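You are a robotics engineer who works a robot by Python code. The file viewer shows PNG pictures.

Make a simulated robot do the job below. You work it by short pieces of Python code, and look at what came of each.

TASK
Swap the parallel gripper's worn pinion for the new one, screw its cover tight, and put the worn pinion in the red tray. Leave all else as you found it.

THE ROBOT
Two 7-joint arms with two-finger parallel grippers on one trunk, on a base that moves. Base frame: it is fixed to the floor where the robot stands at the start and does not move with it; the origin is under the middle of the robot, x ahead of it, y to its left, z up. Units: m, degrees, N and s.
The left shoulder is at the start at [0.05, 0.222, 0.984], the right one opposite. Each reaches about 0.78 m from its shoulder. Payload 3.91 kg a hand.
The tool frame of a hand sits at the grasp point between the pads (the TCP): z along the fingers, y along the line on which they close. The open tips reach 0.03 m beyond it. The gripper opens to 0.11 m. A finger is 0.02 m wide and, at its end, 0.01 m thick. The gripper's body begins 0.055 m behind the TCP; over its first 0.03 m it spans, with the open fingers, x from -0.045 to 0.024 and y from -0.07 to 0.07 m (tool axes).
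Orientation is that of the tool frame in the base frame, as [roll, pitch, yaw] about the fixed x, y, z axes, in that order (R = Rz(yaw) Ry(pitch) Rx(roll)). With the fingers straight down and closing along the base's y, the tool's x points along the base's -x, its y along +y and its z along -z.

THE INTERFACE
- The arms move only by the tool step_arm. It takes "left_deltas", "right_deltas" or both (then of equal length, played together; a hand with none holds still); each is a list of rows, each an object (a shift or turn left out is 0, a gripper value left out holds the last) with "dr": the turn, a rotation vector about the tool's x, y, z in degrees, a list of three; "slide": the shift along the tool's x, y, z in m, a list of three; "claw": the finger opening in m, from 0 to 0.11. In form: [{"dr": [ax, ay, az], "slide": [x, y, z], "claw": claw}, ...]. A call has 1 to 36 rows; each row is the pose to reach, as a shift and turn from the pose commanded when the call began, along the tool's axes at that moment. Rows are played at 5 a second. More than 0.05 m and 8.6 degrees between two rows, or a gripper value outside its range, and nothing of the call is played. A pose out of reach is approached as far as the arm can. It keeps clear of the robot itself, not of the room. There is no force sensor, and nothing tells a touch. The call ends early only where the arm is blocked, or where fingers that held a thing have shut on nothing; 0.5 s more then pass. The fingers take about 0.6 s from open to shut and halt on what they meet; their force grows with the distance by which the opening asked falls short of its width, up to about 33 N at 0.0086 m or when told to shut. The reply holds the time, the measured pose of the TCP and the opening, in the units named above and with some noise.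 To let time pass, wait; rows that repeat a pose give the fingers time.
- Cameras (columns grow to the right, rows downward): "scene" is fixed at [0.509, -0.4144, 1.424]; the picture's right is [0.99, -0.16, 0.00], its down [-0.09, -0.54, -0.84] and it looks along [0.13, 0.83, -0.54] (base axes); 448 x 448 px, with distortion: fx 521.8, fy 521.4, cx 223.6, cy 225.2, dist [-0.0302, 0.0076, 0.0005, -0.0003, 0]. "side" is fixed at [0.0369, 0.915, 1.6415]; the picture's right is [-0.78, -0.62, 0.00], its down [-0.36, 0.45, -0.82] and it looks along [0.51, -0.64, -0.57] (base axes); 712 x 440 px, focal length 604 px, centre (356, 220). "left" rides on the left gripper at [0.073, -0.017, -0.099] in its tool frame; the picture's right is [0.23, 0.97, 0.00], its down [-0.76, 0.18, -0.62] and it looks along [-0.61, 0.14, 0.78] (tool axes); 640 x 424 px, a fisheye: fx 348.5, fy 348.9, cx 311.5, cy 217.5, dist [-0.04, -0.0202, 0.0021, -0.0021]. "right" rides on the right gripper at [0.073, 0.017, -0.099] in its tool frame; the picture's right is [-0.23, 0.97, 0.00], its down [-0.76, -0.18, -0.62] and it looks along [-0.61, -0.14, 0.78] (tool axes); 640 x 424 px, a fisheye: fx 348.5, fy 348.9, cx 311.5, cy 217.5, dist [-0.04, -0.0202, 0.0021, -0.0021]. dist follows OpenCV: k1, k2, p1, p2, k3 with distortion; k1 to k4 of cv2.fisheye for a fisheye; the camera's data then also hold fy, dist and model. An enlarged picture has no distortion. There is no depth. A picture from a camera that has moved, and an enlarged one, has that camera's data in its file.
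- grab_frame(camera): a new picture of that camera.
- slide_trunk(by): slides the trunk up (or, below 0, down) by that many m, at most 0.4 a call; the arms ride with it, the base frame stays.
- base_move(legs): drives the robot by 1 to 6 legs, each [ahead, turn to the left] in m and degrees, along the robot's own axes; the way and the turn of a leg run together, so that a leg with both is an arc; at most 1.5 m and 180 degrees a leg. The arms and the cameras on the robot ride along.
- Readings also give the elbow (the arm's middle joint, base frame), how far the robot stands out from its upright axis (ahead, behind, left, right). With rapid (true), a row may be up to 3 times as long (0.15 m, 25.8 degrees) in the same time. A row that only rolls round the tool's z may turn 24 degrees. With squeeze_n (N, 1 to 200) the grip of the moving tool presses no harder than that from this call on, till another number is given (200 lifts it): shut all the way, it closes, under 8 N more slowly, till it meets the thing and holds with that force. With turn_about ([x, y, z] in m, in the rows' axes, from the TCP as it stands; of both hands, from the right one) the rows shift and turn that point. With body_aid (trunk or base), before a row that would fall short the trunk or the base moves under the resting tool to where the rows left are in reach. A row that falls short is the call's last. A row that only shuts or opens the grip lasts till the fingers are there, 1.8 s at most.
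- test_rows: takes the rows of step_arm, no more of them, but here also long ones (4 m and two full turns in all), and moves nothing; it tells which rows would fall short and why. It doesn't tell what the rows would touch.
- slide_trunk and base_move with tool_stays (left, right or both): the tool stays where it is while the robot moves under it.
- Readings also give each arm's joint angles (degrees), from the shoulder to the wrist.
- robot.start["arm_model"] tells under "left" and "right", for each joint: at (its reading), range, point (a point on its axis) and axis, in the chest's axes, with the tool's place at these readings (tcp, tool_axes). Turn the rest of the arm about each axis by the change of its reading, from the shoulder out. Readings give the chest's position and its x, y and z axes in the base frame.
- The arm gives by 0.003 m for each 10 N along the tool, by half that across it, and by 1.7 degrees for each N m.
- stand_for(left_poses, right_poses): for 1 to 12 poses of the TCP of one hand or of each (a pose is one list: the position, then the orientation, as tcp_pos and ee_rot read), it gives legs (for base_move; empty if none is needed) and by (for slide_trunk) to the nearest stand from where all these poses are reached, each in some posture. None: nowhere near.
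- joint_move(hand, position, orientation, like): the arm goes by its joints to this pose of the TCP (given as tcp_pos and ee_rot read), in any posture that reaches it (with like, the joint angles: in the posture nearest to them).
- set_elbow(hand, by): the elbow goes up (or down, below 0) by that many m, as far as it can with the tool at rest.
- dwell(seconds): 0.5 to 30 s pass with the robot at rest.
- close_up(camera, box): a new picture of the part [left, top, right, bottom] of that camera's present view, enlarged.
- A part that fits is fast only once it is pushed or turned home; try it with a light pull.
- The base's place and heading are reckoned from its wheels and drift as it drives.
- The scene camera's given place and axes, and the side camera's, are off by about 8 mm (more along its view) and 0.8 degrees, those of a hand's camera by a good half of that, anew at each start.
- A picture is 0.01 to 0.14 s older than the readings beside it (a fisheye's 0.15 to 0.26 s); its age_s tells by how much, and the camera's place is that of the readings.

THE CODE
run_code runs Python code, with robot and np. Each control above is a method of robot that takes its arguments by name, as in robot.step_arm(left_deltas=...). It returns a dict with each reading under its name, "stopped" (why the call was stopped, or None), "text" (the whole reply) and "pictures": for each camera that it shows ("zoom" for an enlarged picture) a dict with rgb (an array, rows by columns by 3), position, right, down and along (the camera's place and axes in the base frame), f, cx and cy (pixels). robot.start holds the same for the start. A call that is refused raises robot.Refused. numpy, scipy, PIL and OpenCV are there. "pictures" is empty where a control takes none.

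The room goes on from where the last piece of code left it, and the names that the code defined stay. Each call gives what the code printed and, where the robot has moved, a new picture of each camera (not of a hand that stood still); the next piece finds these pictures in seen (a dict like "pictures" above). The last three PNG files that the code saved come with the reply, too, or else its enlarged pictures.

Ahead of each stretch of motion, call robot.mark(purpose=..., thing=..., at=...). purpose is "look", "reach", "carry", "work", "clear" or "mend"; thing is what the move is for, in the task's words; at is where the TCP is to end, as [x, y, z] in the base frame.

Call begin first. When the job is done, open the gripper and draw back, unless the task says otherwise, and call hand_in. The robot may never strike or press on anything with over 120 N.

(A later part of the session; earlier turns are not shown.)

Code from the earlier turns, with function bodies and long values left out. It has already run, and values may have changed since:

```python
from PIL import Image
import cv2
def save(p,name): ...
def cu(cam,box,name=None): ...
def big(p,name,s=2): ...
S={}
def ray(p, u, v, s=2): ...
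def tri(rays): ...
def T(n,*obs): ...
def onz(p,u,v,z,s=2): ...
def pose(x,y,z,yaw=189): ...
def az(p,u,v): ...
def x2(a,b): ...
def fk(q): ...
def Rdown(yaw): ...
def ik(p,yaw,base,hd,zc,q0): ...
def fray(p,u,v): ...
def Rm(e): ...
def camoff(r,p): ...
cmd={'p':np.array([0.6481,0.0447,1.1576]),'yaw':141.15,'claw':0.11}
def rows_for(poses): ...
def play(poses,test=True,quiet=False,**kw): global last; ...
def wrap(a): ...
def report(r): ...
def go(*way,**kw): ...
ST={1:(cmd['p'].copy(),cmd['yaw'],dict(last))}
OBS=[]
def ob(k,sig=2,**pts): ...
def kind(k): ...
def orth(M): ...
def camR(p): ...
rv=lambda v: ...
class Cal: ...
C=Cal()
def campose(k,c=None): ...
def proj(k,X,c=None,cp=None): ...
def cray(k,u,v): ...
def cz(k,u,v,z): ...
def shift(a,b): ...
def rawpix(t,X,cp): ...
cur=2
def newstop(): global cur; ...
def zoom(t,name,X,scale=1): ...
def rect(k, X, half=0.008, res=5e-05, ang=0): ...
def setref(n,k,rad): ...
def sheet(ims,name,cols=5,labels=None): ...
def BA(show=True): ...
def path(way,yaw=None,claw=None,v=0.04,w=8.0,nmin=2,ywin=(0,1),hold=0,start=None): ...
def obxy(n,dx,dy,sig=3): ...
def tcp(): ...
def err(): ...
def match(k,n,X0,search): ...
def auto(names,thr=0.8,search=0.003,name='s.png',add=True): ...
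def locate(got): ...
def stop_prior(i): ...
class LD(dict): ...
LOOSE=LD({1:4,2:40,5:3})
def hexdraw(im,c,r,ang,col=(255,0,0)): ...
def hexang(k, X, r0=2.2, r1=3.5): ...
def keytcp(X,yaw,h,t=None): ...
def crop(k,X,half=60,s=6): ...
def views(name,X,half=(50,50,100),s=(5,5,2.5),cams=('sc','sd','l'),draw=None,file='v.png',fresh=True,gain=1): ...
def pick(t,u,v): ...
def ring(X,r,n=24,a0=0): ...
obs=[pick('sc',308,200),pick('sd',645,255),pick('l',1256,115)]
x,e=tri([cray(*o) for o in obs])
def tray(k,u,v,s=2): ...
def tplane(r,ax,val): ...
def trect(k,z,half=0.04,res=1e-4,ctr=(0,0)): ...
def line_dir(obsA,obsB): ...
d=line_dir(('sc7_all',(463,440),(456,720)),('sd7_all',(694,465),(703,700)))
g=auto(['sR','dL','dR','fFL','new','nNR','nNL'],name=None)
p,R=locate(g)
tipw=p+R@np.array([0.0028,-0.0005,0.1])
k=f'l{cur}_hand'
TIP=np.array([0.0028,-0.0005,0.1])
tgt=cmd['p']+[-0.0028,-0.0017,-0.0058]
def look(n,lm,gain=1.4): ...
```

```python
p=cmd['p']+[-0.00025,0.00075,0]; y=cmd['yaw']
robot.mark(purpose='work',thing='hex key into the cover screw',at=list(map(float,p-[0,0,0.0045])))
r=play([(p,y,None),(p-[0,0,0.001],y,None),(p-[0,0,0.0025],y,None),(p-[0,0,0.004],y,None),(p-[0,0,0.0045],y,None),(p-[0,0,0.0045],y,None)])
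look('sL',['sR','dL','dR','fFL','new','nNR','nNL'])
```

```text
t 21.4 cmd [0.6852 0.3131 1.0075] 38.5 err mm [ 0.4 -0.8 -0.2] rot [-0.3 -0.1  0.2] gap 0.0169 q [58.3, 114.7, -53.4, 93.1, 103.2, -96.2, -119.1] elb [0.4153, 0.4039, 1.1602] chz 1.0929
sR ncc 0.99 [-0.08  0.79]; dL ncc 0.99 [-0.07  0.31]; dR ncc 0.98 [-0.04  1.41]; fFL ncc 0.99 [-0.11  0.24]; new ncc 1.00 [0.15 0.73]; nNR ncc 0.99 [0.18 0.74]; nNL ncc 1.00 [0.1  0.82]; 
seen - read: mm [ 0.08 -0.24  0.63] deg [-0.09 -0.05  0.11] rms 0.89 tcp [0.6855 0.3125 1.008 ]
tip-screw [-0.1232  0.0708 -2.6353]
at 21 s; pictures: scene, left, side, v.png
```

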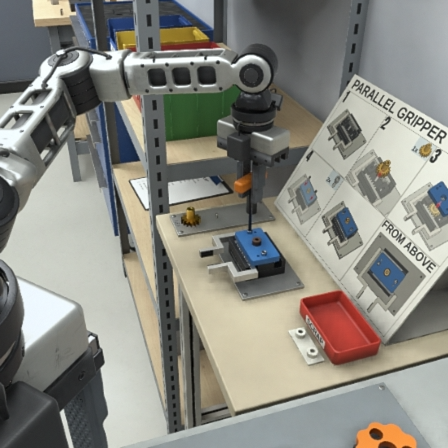

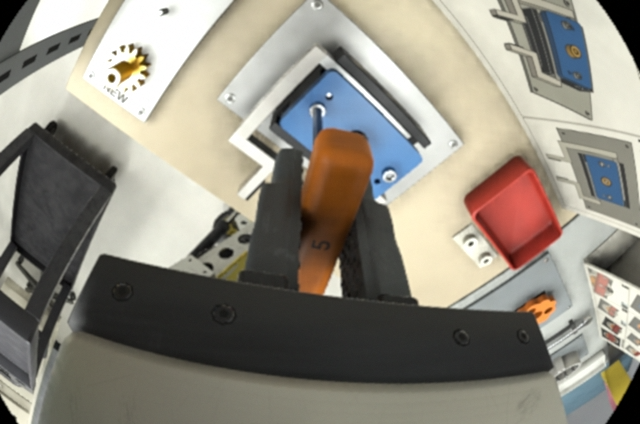

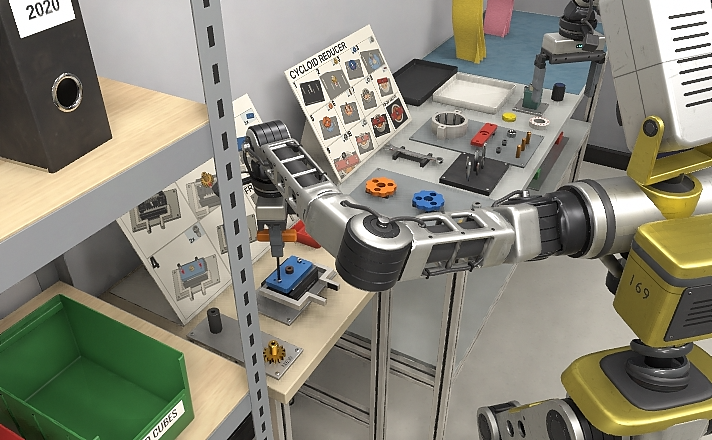

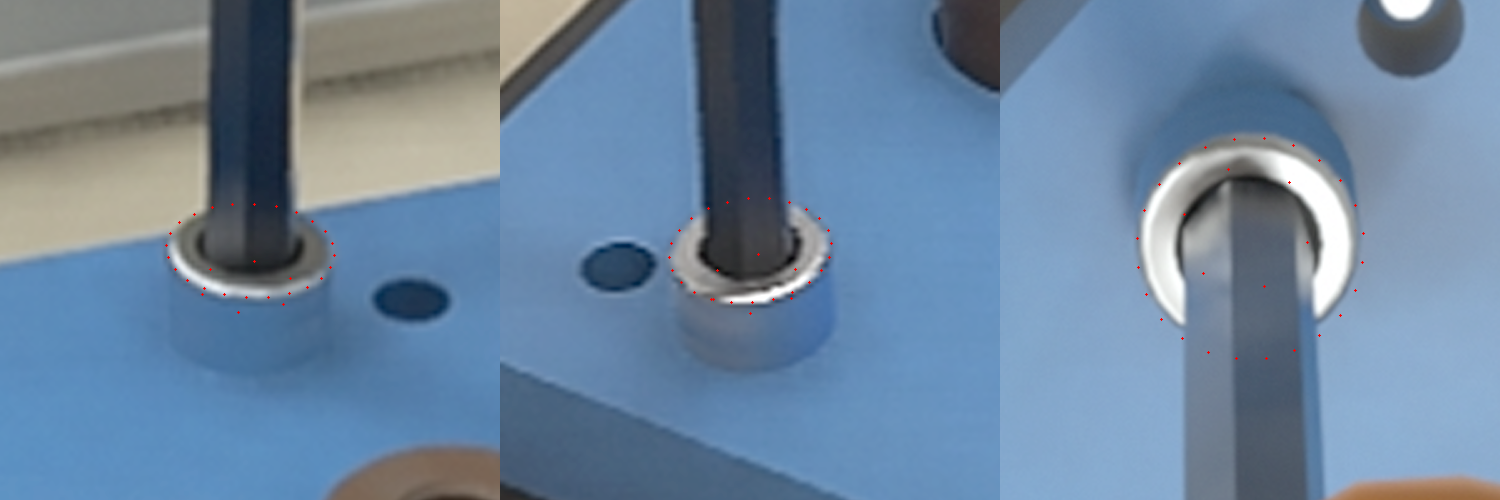

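```python
y=cmd['yaw']; p0=cmd['p'].copy(); p=p0+Rdown(y)@np.array([0.003,0,0])+[0.0001,-0.0001,-0.0006]
robot.mark(purpose='mend',thing='hex key',at=list(map(float,p)))
r=play([(p0,y,0.0),((p0+p)/2,y,0.0),(p,y,0.0),(p,y,0.0)],squeeze_n=5)
robot.mark(purpose='work',thing='loosen the cover screw',at=list(map(float,p)))
r=play([(p,y,0.0)]+[(p,y+a,0.0) for a in (3,8,15,24,35,46,55,60,60)],squeeze_n=200)
TIP=np.array([0.0,-0.0005,0.1])
look('sL',['sR','dL','dR','fFL','new','nNR','nNL','fFR'])
k=f'l{cur}_hand'; S[k]=cu('left',[230,90,440,300]); sheet([S['l7_hand']['rgb'],S[k]['rgb']],'a.png')
```

```text
t 22.4 cmd [0.6877 0.3149 1.0069] 38.5 err mm [-1.  -1.3  1. ] rot [ 0.  -0.1  0.3] gap 0.0177 q [58.0, 114.4, -53.2, 92.4, 102.8, -96.3, -119.5] elb [0.417, 0.403, 1.16] chz 1.093
t 24.5 cmd [0.6877 0.3149 1.0069] 98.5 err mm [-0.5 -1.1  1.1] rot [0.  0.4 0.2] gap 0.017 q [53.4, 115.7, -51.5, 91.9, 105.5, -93.9, -60.5] elb [0.4127, 0.4002, 1.1752] chz 1.0929
sR ncc 0.34 [-3.  -1.2]; dL ncc 0.91 [-0.38  0.35]; dR ncc 0.34 [-1.57 -2.93]; fFL ncc 0.86 [-2.23  1.42]; new out of view
nNR out of view
nNL out of view
fFR ncc 0.34 [-3.   2.7]; 
seen - read: mm [ 0.79 -0.78 -0.6 ] deg [-0.02 -0.12 -0.26] rms 2.94 tcp [0.6882 0.3136 1.0069]
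tip-screw [ 0.1887 -1.1196 -3.8219]
at 24 s; pictures: scene, left, side, v.png, a.png
```

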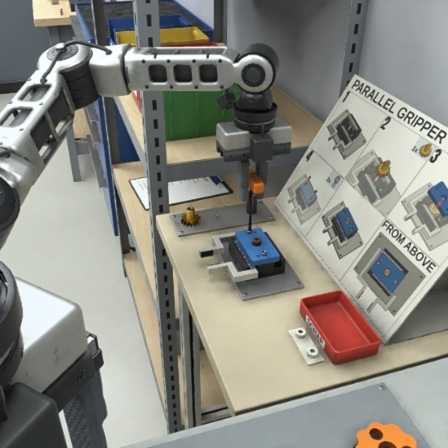

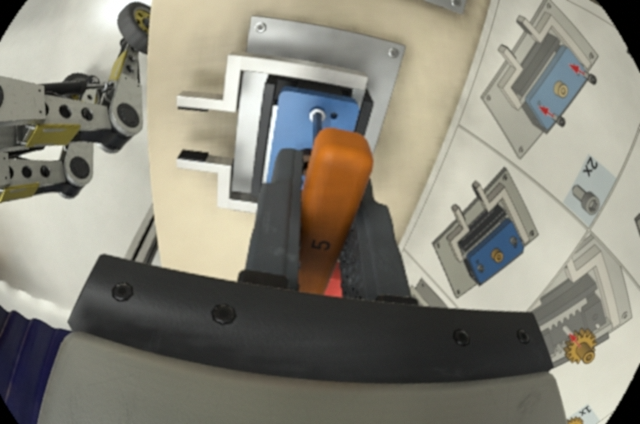

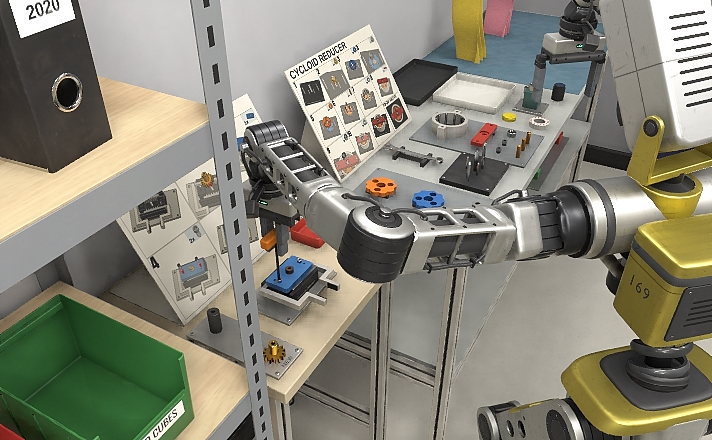

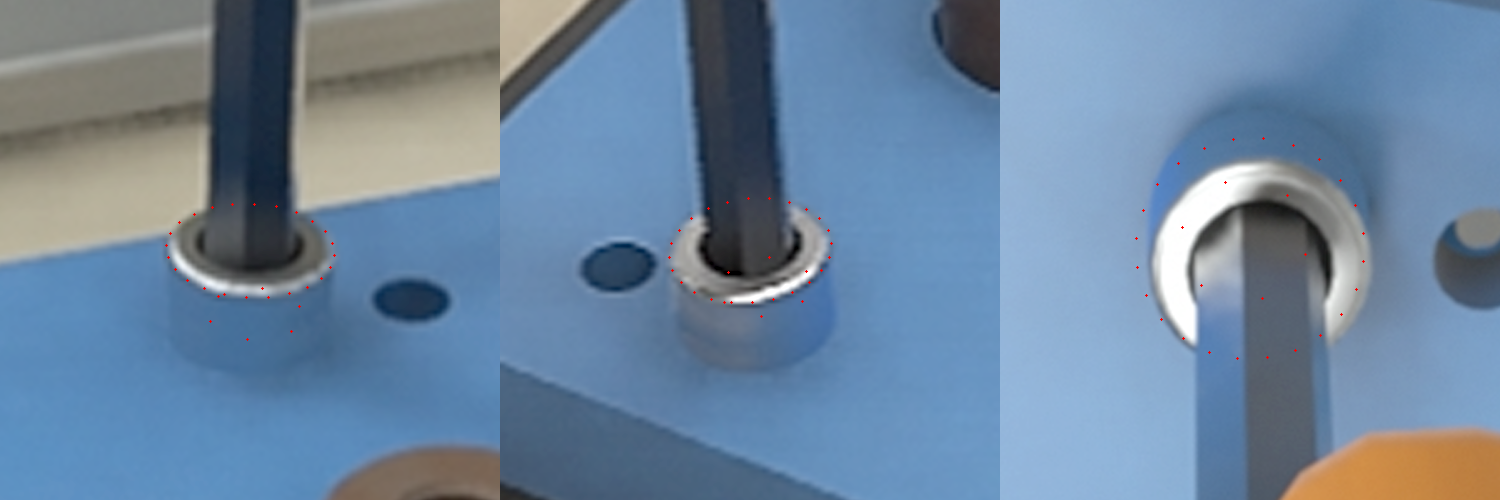

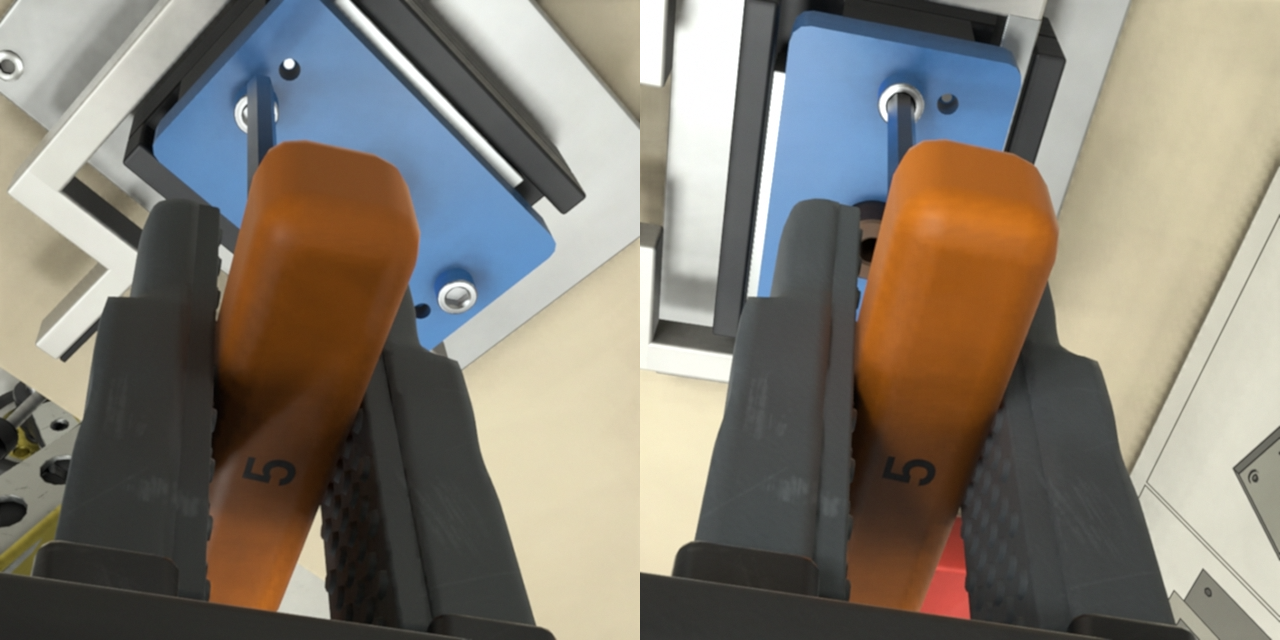

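```python
OBS[:]=[o for o in OBS if kind(o[0])[1]!=cur]
def roll(p,y0,y1,w=22):
    for n in range(2,37):
        t=np.arange(n+1)/n; s=0.6*t+0.4*(0.5-0.5*np.cos(np.pi*t))
        ys=y0+(y1-y0)*s
        if np.abs(np.diff(ys)).max()<=w: break
    return [(np.array(p),y,None) for y in ys[1:]]
p=cmd['p'].copy()
robot.mark(purpose='work',thing='loosen the cover screw',at=list(map(float,p)))
r=play(roll(p,98.5,338.5))
r=go(p+[0,0,0.0075],hold=2)
look('sL',['sR','dL','dR','fFL','new','nNR','nNL','fFR','hub','fNR'])
```

```text
t 27.6 cmd [0.6877 0.3149 1.0069] 338.5 err mm [-0.4 -0.3  2.3] rot [ 0.1 -0.2  0.4] gap 0.017 q [22.4, 130.8, -47.6, 92.1, 128.3, -73.5, 169.4] elb [0.4121, 0.3491, 1.272] chz 1.0926
t 28.4 cmd [0.6877 0.3149 1.0144] 338.5 err mm [ 0.7  0.3 -1.1] rot [ 0.  -0.2  0. ] gap 0.017 q [22.5, 131.2, -47.0, 91.6, 128.6, -74.5, 169.0] elb [0.4076, 0.3469, 1.2699] chz 1.0926
sR ncc 0.79 [0.88 0.27]; dL ncc 0.96 [0.98 0.32]; dR ncc 0.96 [0.83 0.74]; fFL ncc 0.85 [ 0.72 -0.29]; new ncc 0.99 [1.27 0.09]; nNR ncc 0.82 [1.31 0.28]; nNL ncc 0.90 [1.24 0.03]; fFR ncc 0.50 [0.57 0.96]; hub ncc 0.88 [1.3  0.87]; fNR ncc 0.54 [ 0.7 -1.2]; 
seen - read: mm [-0.73 -0.44  1.11] deg [-0.01 -0.07  0.03] rms 0.83 tcp [0.6873 0.3146 1.015 ]
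tip-screw [-0.0386  0.7645  4.2939]
at 28 s; pictures: scene, left, side, v.png
```

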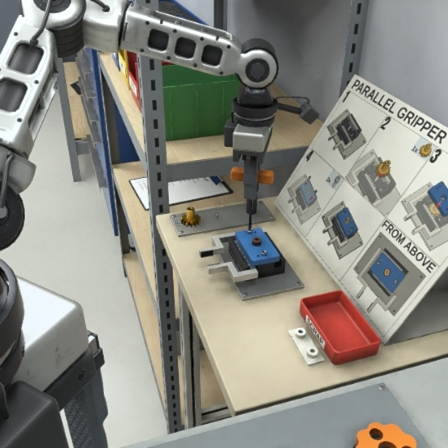

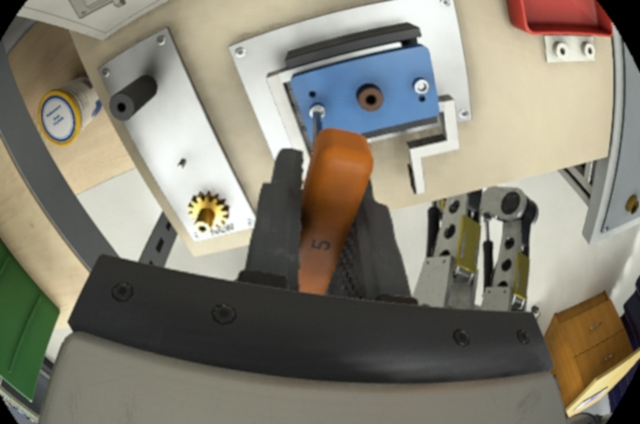

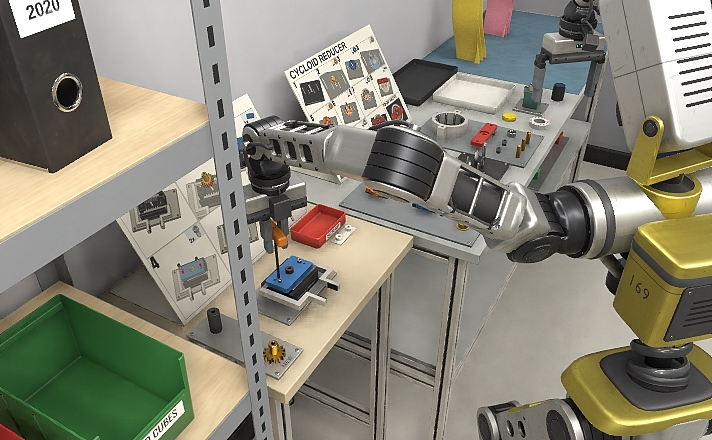

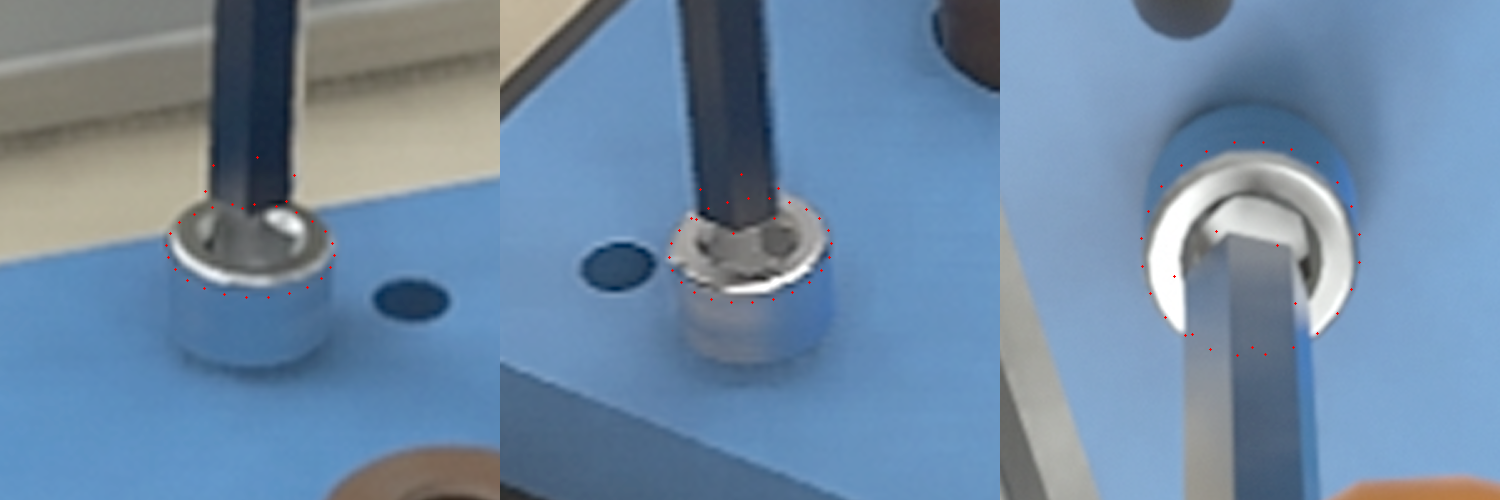

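```python
from scipy.ndimage import map_coordinates as mc
def headz(n,keys=None):
    out=[]
    for k in keys or (f'sc{cur}_tip',f'sd{cur}_tip'):
        g=np.asarray(S[k]['rgb']).astype(float)[...,0]; o,_=campose(k); a0=np.arctan2(*(o-C.W[n])[1::-1]); a=a0+np.radians(np.linspace(-50,50,41))
        zs=np.arange(-0.001,0.008,0.00002); v=[]
        for z in zs:
            uv=(proj(k,C.W[n]+np.c_[0.0048*np.cos(a),0.0048*np.sin(a),z+0*a])+0.5)/2-0.5; v.append(mc(g,[uv[:,1],uv[:,0]],order=3,prefilter=False).mean())
        v=np.array(v); d=np.gradient(v); d[zs>zs[np.argmax(d>0.6*d.max())]+0.0005]=0; out.append(round(zs[np.argmax(d)]*1e3,2))
    return out
print('before',headz('sL',['sc8_tip','sd8_tip']),headz('sL',['sc10_tip','sd10_tip']),'60deg',headz('sL',['sc11_tip','sd11_tip']),'now',headz('sL'))
LOOSE[10]=5; LOOSE[cur]=3
TIP=np.array([0,-0.0005,0.1003])
p=cmd['p'].copy()
robot.mark(purpose='work',thing='loosen the cover screw',at=list(map(float,p-[0,0,0.0015])))
r=play(roll(p,338.5,38.5,23.5)+[(p-[0,0,0.0015],38.5,None)]*2)
look('sL',['sR','dL','fFL','new','nNR','nNL']); print(headz('sL'))
```

```text
before [np.float64(-0.14), np.float64(-0.14)] [np.float64(-0.16), np.float64(-0.14)] 60deg [np.float64(0.0), np.float64(-0.06)] now [np.float64(0.68), np.float64(0.66)]
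t 32.2 cmd [0.6877 0.3149 1.0129] 38.5 err mm [-0.2  0.3  0.2] rot [ 0.  -0.1  0.2] gap 0.017 q [58.0, 114.1, -52.1, 91.8, 102.8, -97.5, -119.7] elb [0.4149, 0.3987, 1.1609] chz 1.0927
sR ncc 1.00 [-0.5   0.01]; dL ncc 0.99 [-0.44 -0.16]; fFL ncc 0.99 [-0.52 -0.21]; new ncc 1.00 [-0.49  0.53]; nNR ncc 1.00 [-0.67  0.41]; nNL ncc 1.00 [-0.68  0.6 ]; 
seen - read: mm [ 0.34  0.02 -0.29] deg [-0.03 -0.06  0.11] rms 0.58 tcp [0.6879 0.3151 1.0127]
tip-screw [-0.0294  1.2263  1.7387]
[np.float64(0.66), np.float64(0.68)]
at 32 s; pictures: scene, left, side, v.png
```

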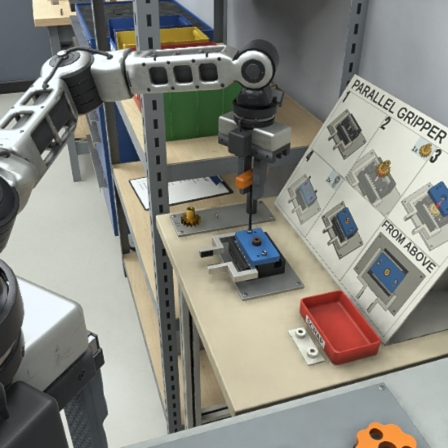

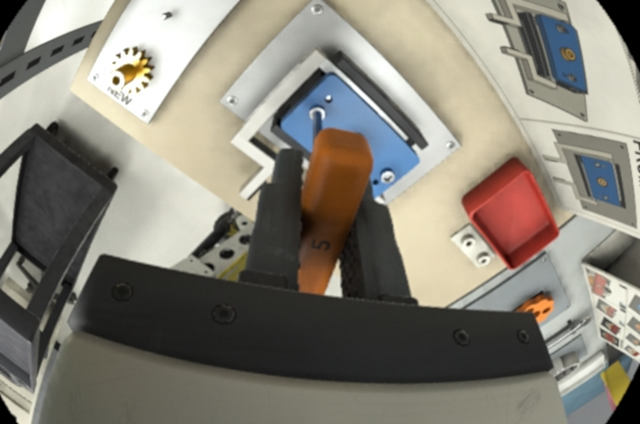

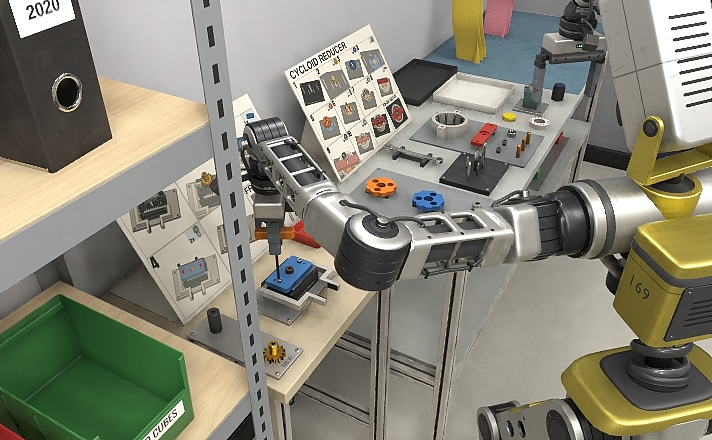

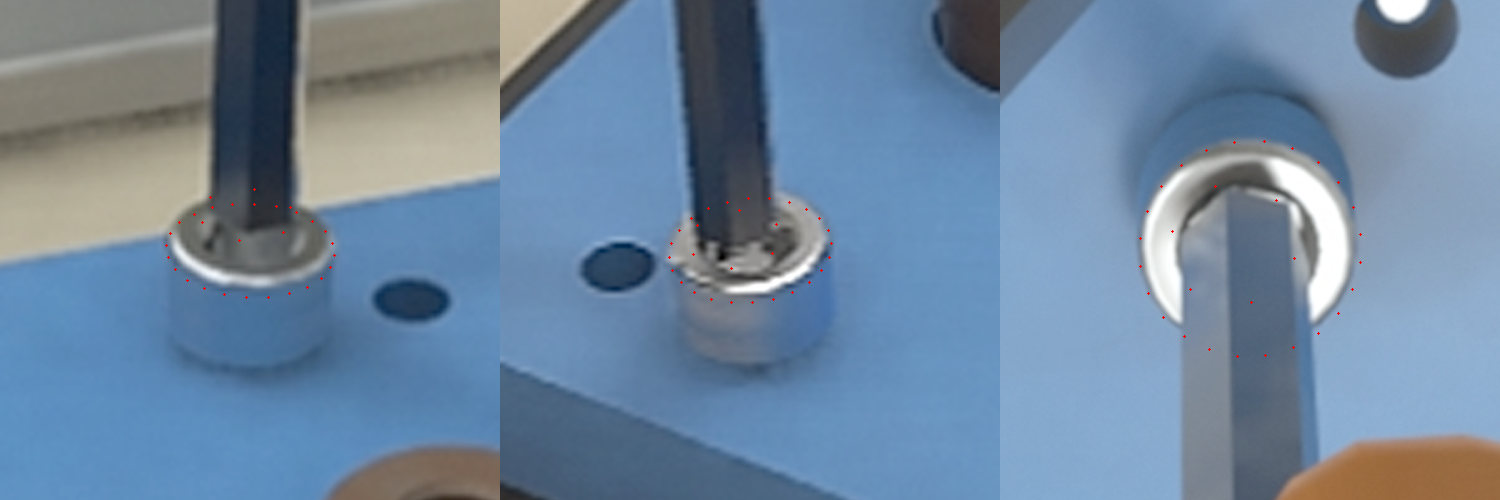

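```python
def hz(n,nm='tip'):
    newstop(); zoom('sc',nm,C.W[n]); zoom('sd',nm,C.W[n]); return [float(x) for x in headz(n,[f'sc{cur}_{nm}',f'sd{cur}_{nm}'])]
def stroke(xy,zin,y0,y1,zup):
    z=cmd['p'][2]; P_=lambda z:np.array([xy[0],xy[1],z])
    poses=[(P_(z-0.0003),y0,None),(P_(z+(zin-z)*0.4),y0,None),(P_(z+(zin-z)*0.8),y0,None),(P_(zin),y0,None)]+roll(P_(zin),y0,y1,23.5)
    poses+=[(P_(zin+0.001),y1,None),(P_((zin+zup)/2+0.001),y1,None),(P_(zup),y1,None)]
    return play(poses)
XL=(0.6875,0.3141)
robot.mark(purpose='work',thing='loosen the cover screw',at=[*XL,1.0085])
stroke(XL,1.0085,34,338.5,1.0150); print(hz('sL'))
p=cmd['p'].copy(); r=play(roll(p,338.5,34,23.5)+[(p-[0,0,0.001],34,None)])
look('sL',['sR','dL','fFL','new','nNR','nNL']); print(headz('sL'))
```

```text
t 37.2 cmd [0.6875 0.3141 1.015 ] 338.5 err mm [ 0.7  0.6 -0.8] rot [ 0.1  0.1 -0.3] gap 0.017 q [23.3, 130.3, -46.6, 91.7, 127.3, -75.2, 169.6] elb [0.4096, 0.3541, 1.2645] chz 1.0931
[1.5, 1.5]
t 40.9 cmd [0.6875 0.3141 1.014 ] 34.0 err mm [ 1.1  0.8 -0.1] rot [ 0.  -0.1  0. ] gap 0.017 q [58.5, 113.9, -52.0, 91.8, 102.5, -98.0, -124.1] elb [0.4154, 0.4029, 1.1621] chz 1.0926
sR ncc 0.99 [0.09 0.29]; dL ncc 0.98 [ 0.52 -0.09]; fFL ncc 0.99 [ 0.46 -0.44]; new ncc 1.00 [1.24 0.51]; nNR ncc 0.99 [0.98 0.63]; nNL ncc 1.00 [1.29 0.64]; 
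seen - read: mm [-0.36  0.07  0.41] deg [-0.01 -0.02  0.28] rms 0.64 tcp [0.6877 0.3146 1.0144]
tip-screw [-0.3045  0.7821  3.3749]
[np.float64(1.5), np.float64(1.52)]
at 41 s; pictures: scene, left, side, v.png
```

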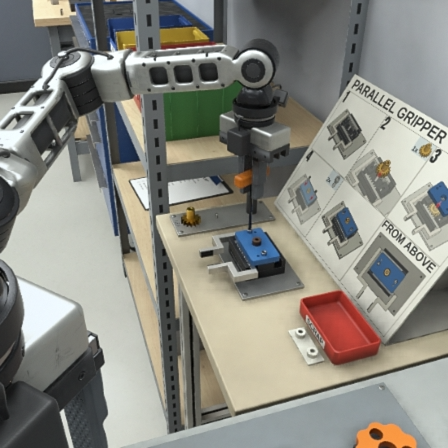

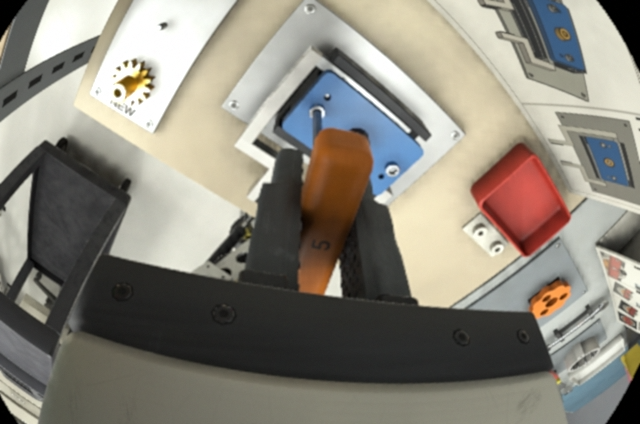

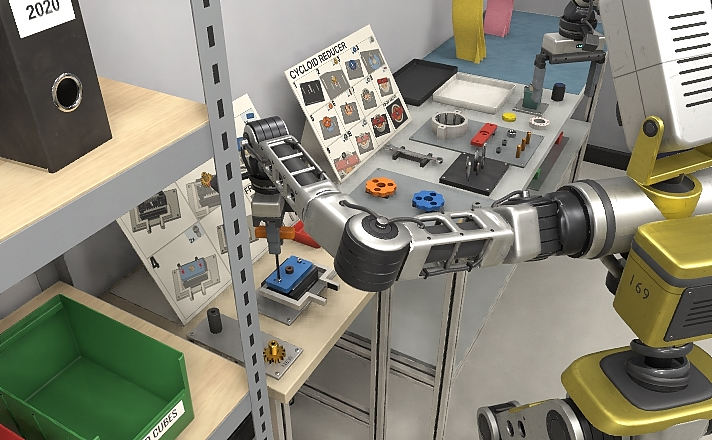

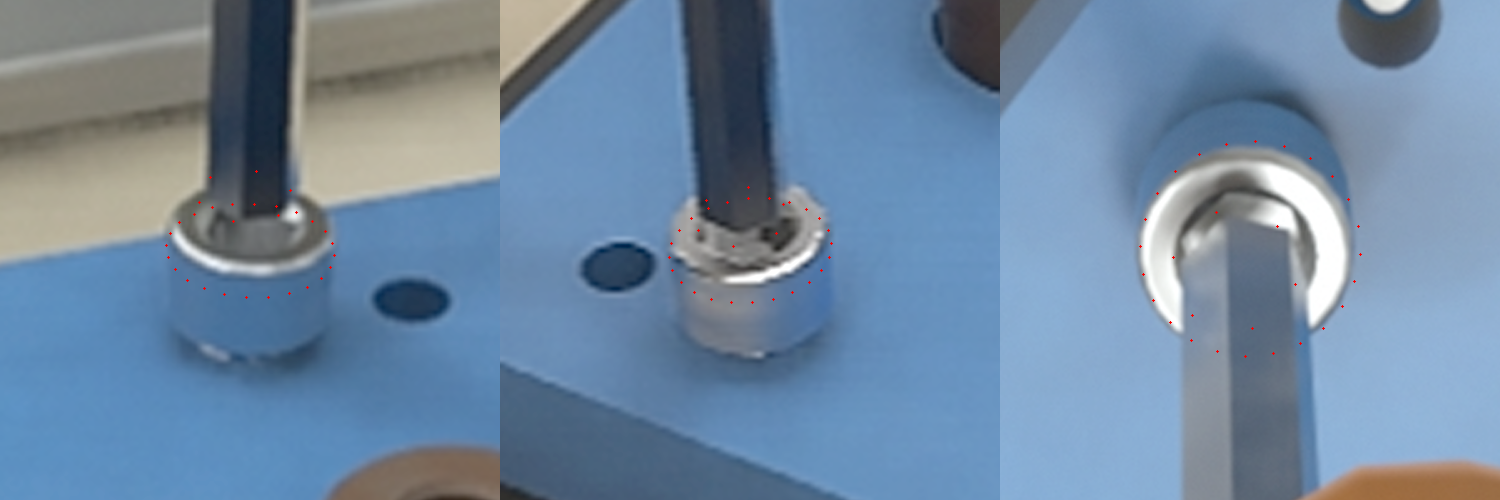

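```python
LOOSE[cur]=4
XL=(0.6875,0.3137)
robot.mark(purpose='work',thing='loosen the cover screw',at=[*XL,1.0093])
stroke(XL,1.0093,34,338.5,1.0160); print(hz('sL'))
views('tip',C.W['sL'],draw=ring(C.W['sL'],0.005),gain=1.4)
S['sc_icon']=cu('scene',[285,160,360,235]); 
im=Image.fromarray(np.asarray(S['sc_icon']['rgb'])[60:190,230:360].astype(np.uint8)).resize((780,780),Image.BICUBIC); im.save('a.png')
```

```text
t 45.9 cmd [0.6875 0.3137 1.016 ] 338.5 err mm [ 0.5  0.  -0.8] rot [-0.2  0.   0. ] gap 0.017 q [24.4, 129.8, -46.3, 91.4, 126.6, -76.5, 170.2] elb [0.4072, 0.3547, 1.2614] chz 1.0926
[2.34, 2.32]
at 46 s; pictures: scene, left, side, v.png, a.png
```

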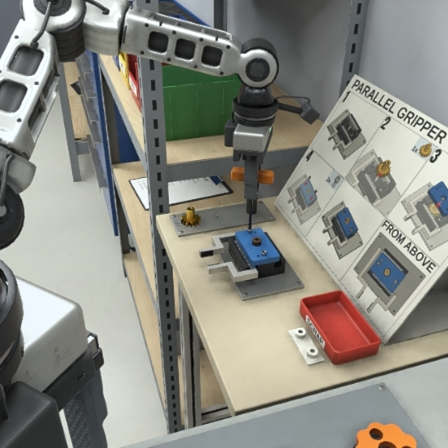

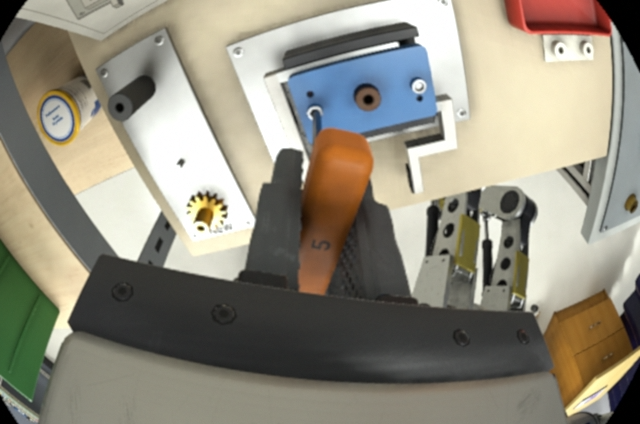

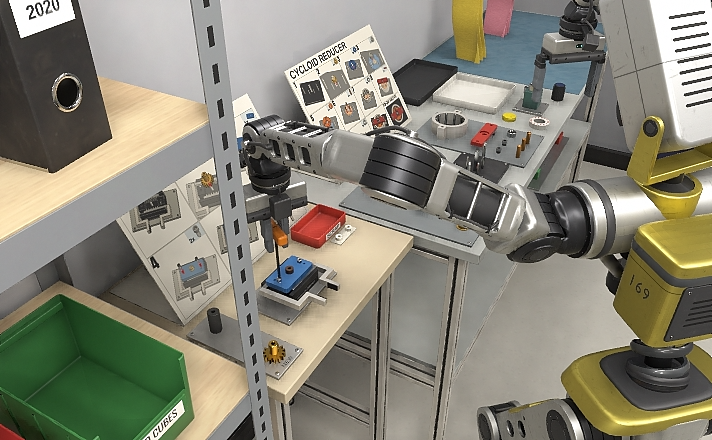

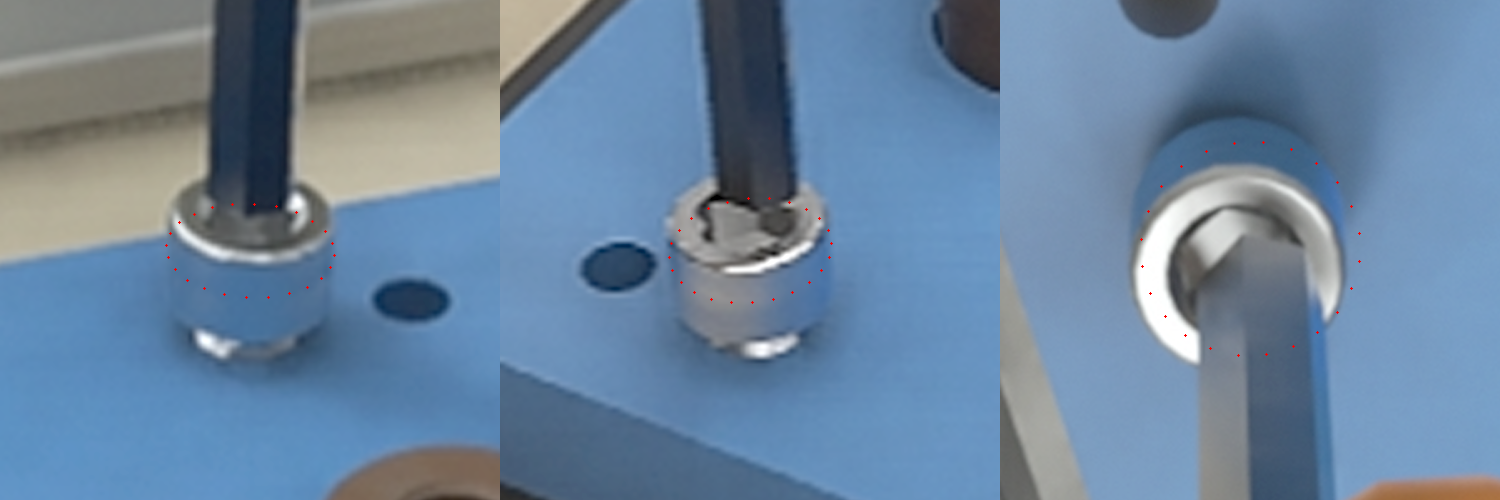

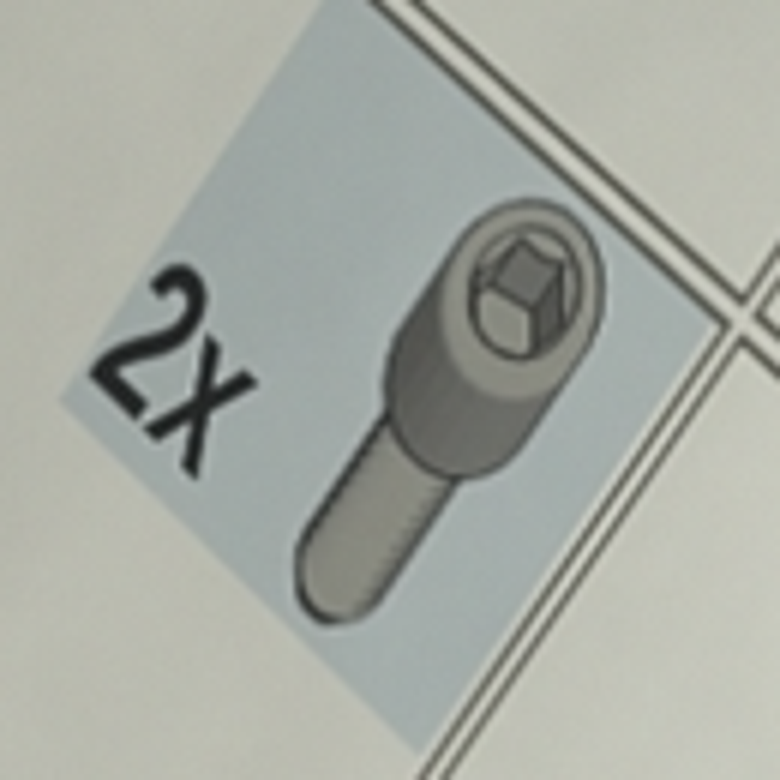

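```python
def shaft(n,h0,i=None,nm='tip'):
    # xy of the dark key shaft, h0..h0+4 mm above the head, from both fixed cameras
    i=i or cur; A=[];b=[];wd=[]
    for t in ('sc','sd'):
        k=f'{t}{i}_{nm}'; o,_=campose(k); d=(C.W[n]-o)[:2]; d/=np.linalg.norm(d); nv=np.array([d[1],-d[0],0]); g=np.asarray(S[k]['rgb']).astype(float).max(2)
        s=np.arange(-0.007,0.007,0.00002); prof=[]
        for h in np.linspace(h0,h0+0.004,12):
            uv=(proj(k,C.W[n]+[0,0,h]+s[:,None]*nv)+0.5)/2-0.5; prof.append(mc(g,[uv[:,1],uv[:,0]],order=1))
        v=np.mean(prof,0); c=np.argmin(np.convolve(v,np.ones(200)/200,'valid'))+100; dv=np.convolve(np.gradient(v),np.hanning(25),'same')
        l=max(c-200,0)+np.argmin(dv[max(c-200,0):c-60]); r_=c+60+np.argmax(dv[c+60:c+200]); A.append(nv[:2]); b.append((s[l]+s[r_])/2); wd.append(round((s[r_]-s[l])*1e3,1))
    return np.linalg.solve(A,b),wd
for i in sorted(ST):
    if f'sd{i}_tip' in S and i>7: x,w=shaft('sL',0.009,i); print(i,np.round(x*1e3,2),np.array(w))
def back(y1,y0,dz=0.001):
    p=cmd['p'].copy(); return play(roll(p,y1,y0,23.5)+[(p-[0,0,dz],y0,None)])
def centre(n,h):
    h_=hz(n); x,w=shaft(n,h+0.006); print('head',h_,'shaft off',np.round(x*1e3,2),np.array(w))
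    assert min(w)>4.3 and max(w)<6.3 and np.linalg.norm(x)<0.002
    return cmd['p'][:2]-x
robot.mark(purpose='work',thing='loosen the cover screw',at=[*XL,1.0101])
back(338.5,34); XL=centre('sL',0.0025)
stroke(XL,1.0101,34,338.5,1.0168); print(hz('sL'))
views('tip',C.W['sL']+[0,0,0.003],gain=1.4)
```

```text
8 [2.7  1.69] [4.9 5. ]
9 [-0.19 -0.6 ] [5. 5.]
10 [-0.38  0.19] [5.  5.1]
11 [-0.25  0.41] [5.  5.1]
12 [-0.15  0.81] [5.  5.1]
13 [0.01 1.  ] [4.9 5.1]
14 [ 0.69 -0.09] [4.9 5. ]
15 [-0.2   0.82] [5.  4.9]
16 [-0.5  -0.63] [5.  5.1]
t 49.6 cmd [0.6875 0.3137 1.015 ] 34.0 err mm [ 1.1  0.  -0.8] rot [0.  0.1 0. ] gap 0.017 q [58.6, 113.6, -52.0, 91.5, 102.4, -98.3, -124.1] elb [0.4203, 0.401, 1.1556] chz 1.0933
head [2.34, 2.34] shaft off [0.02 0.43] [5.  4.9]
t 54.7 cmd [0.6875 0.3133 1.0168] 338.5 err mm [ 0.5 -1.  -0.6] rot [-0.1 -0.1  0. ] gap 0.017 q [26.2, 128.9, -46.1, 91.8, 124.8, -77.5, 171.5] elb [0.4056, 0.3621, 1.2589] chz 1.0933
[3.18, 3.18]
at 55 s; pictures: scene, side, v.png
```

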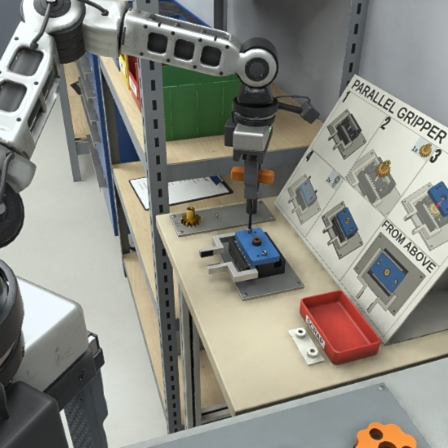

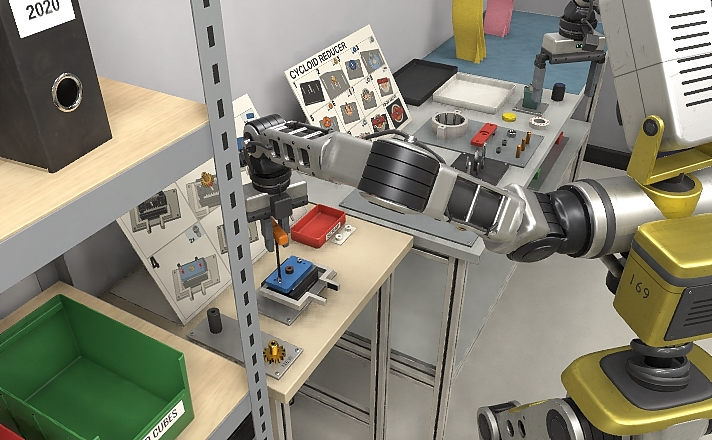

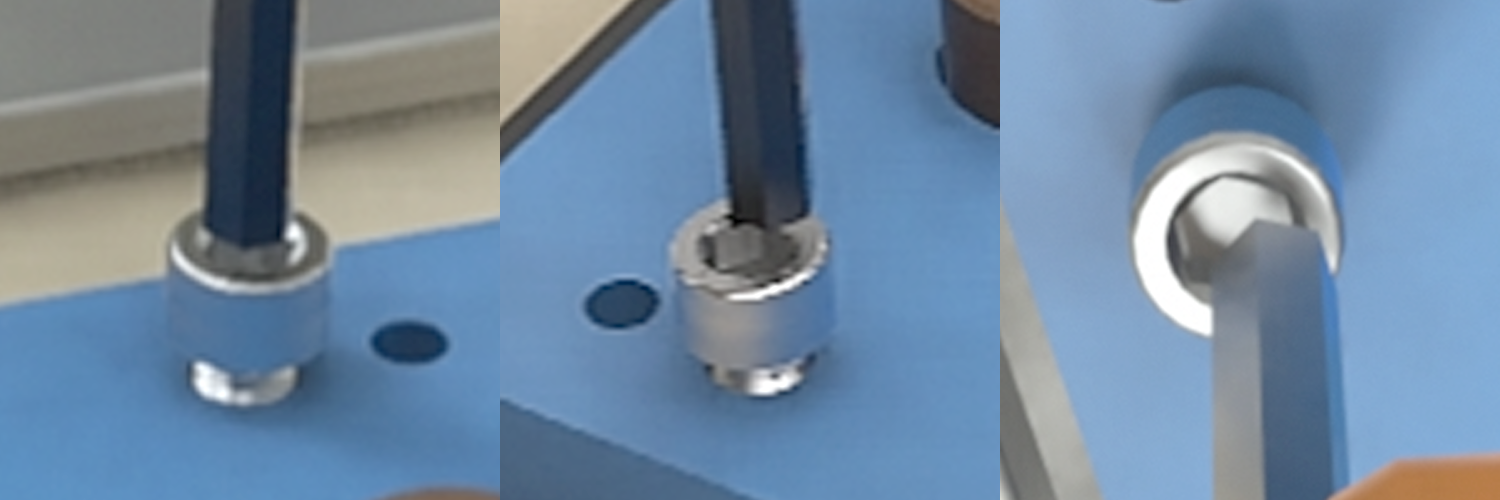

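```python
robot.mark(purpose='work',thing='loosen the cover screw',at=[*map(float,XL),1.011])
back(338.5,34); XL=centre('sL',0.0033)
stroke(XL,1.0110,34,332,1.0176); print(hz('sL'))
views('tip',C.W['sL']+[0,0,0.003],gain=1.4)
```

```text
t 58.3 cmd [0.6875 0.3133 1.0158] 34.0 err mm [0.  0.1 0.4] rot [ 0.   0.  -0.1] gap 0.017 q [59.2, 113.5, -52.0, 91.8, 102.1, -98.8, -123.9] elb [0.4174, 0.4031, 1.1586] chz 1.0931
head [3.16, 3.18] shaft off [-1.11 -0.56] [5.  4.9]
t 63.2 cmd [0.6886 0.3138 1.0176] 332.0 err mm [-0.3 -0.1  0.8] rot [ 0.  -0.1 -0.2] gap 0.017 q [28.5, 127.1, -45.5, 91.1, 122.4, -79.7, 165.8] elb [0.4076, 0.3661, 1.2498] chz 1.0931
[3.84, 3.54]
at 63 s; pictures: scene, left, side, v.png
```

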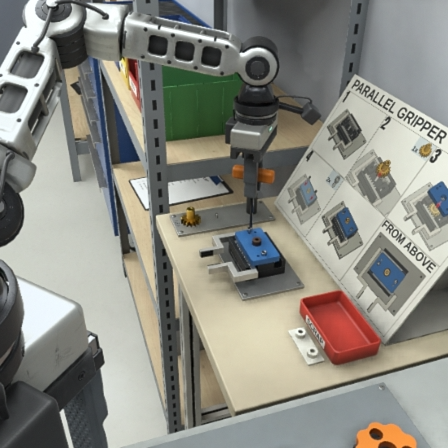

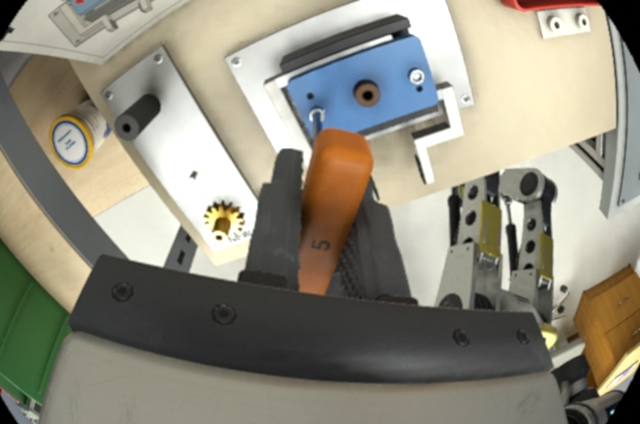

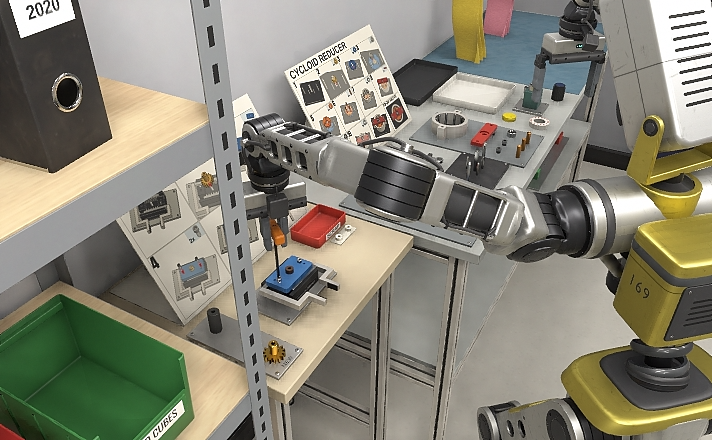

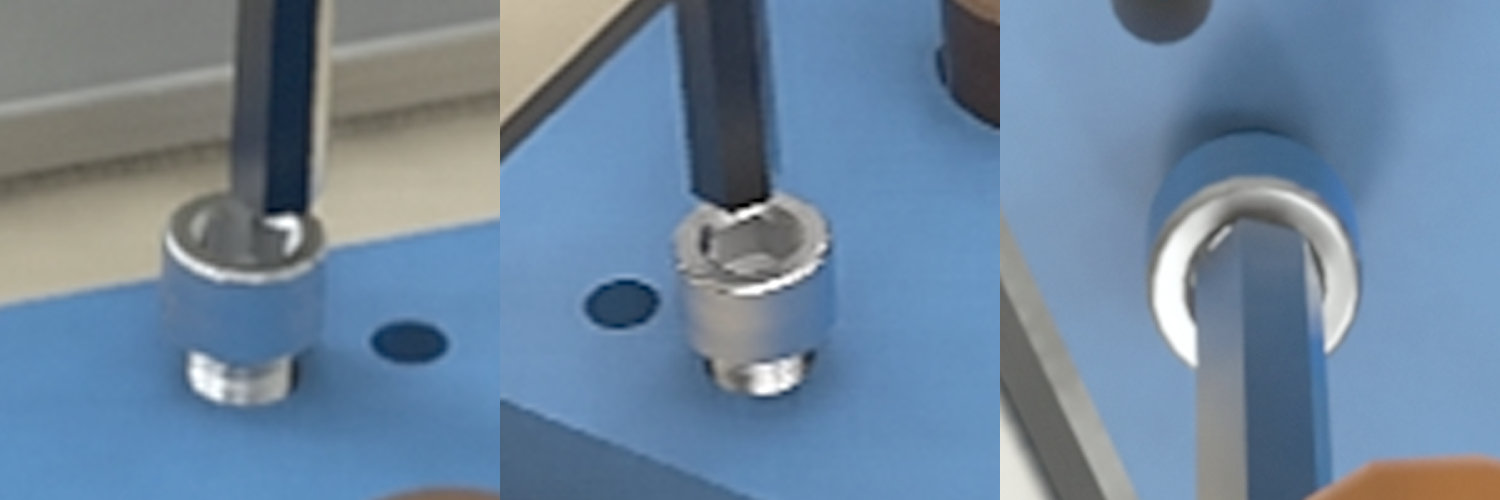

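```python
XR=C.W['sR'][:2]+[-0.0001,-0.0005]
robot.mark(purpose='carry',thing='hex key to the second cover screw',at=[*map(float,XR),1.0135])
a=path([[0.690,0.300,1.022],[0.696,0.260,1.021],[*XR,1.016]],yaw=332-42,w=8.4)
poses=a+roll(a[-1][0],290,-21.5,23.5)+[(np.array([*XR,1.0135]),-21.5,None)]*2
print(len(poses),robot.test_rows(left_deltas=rows_for(poses))['text'])
r=play(poses)
print(hz('sR')); x,w=shaft('sR',0.007); print(x*1e3,w)
views('tip',C.W['sR'],draw=ring(C.W['sR'],0.005),gain=1.4)
```

```text
25 every row is in reach
t 68.3 cmd [0.6976 0.2465 1.0135] -21.5 err mm [1.  0.8 2.1] rot [-0.1  0.   0. ] gap 0.017 q [52.2, 106.2, -41.6, 95.6, 101.2, -100.4, -167.8] elb [0.4516, 0.3861, 1.1499] chz 1.0932
[-0.12, -0.04]
[-0.0548 -0.53  ] [np.float64(5.0), np.float64(5.1)]
at 68 s; pictures: scene, left, side, v.png
```

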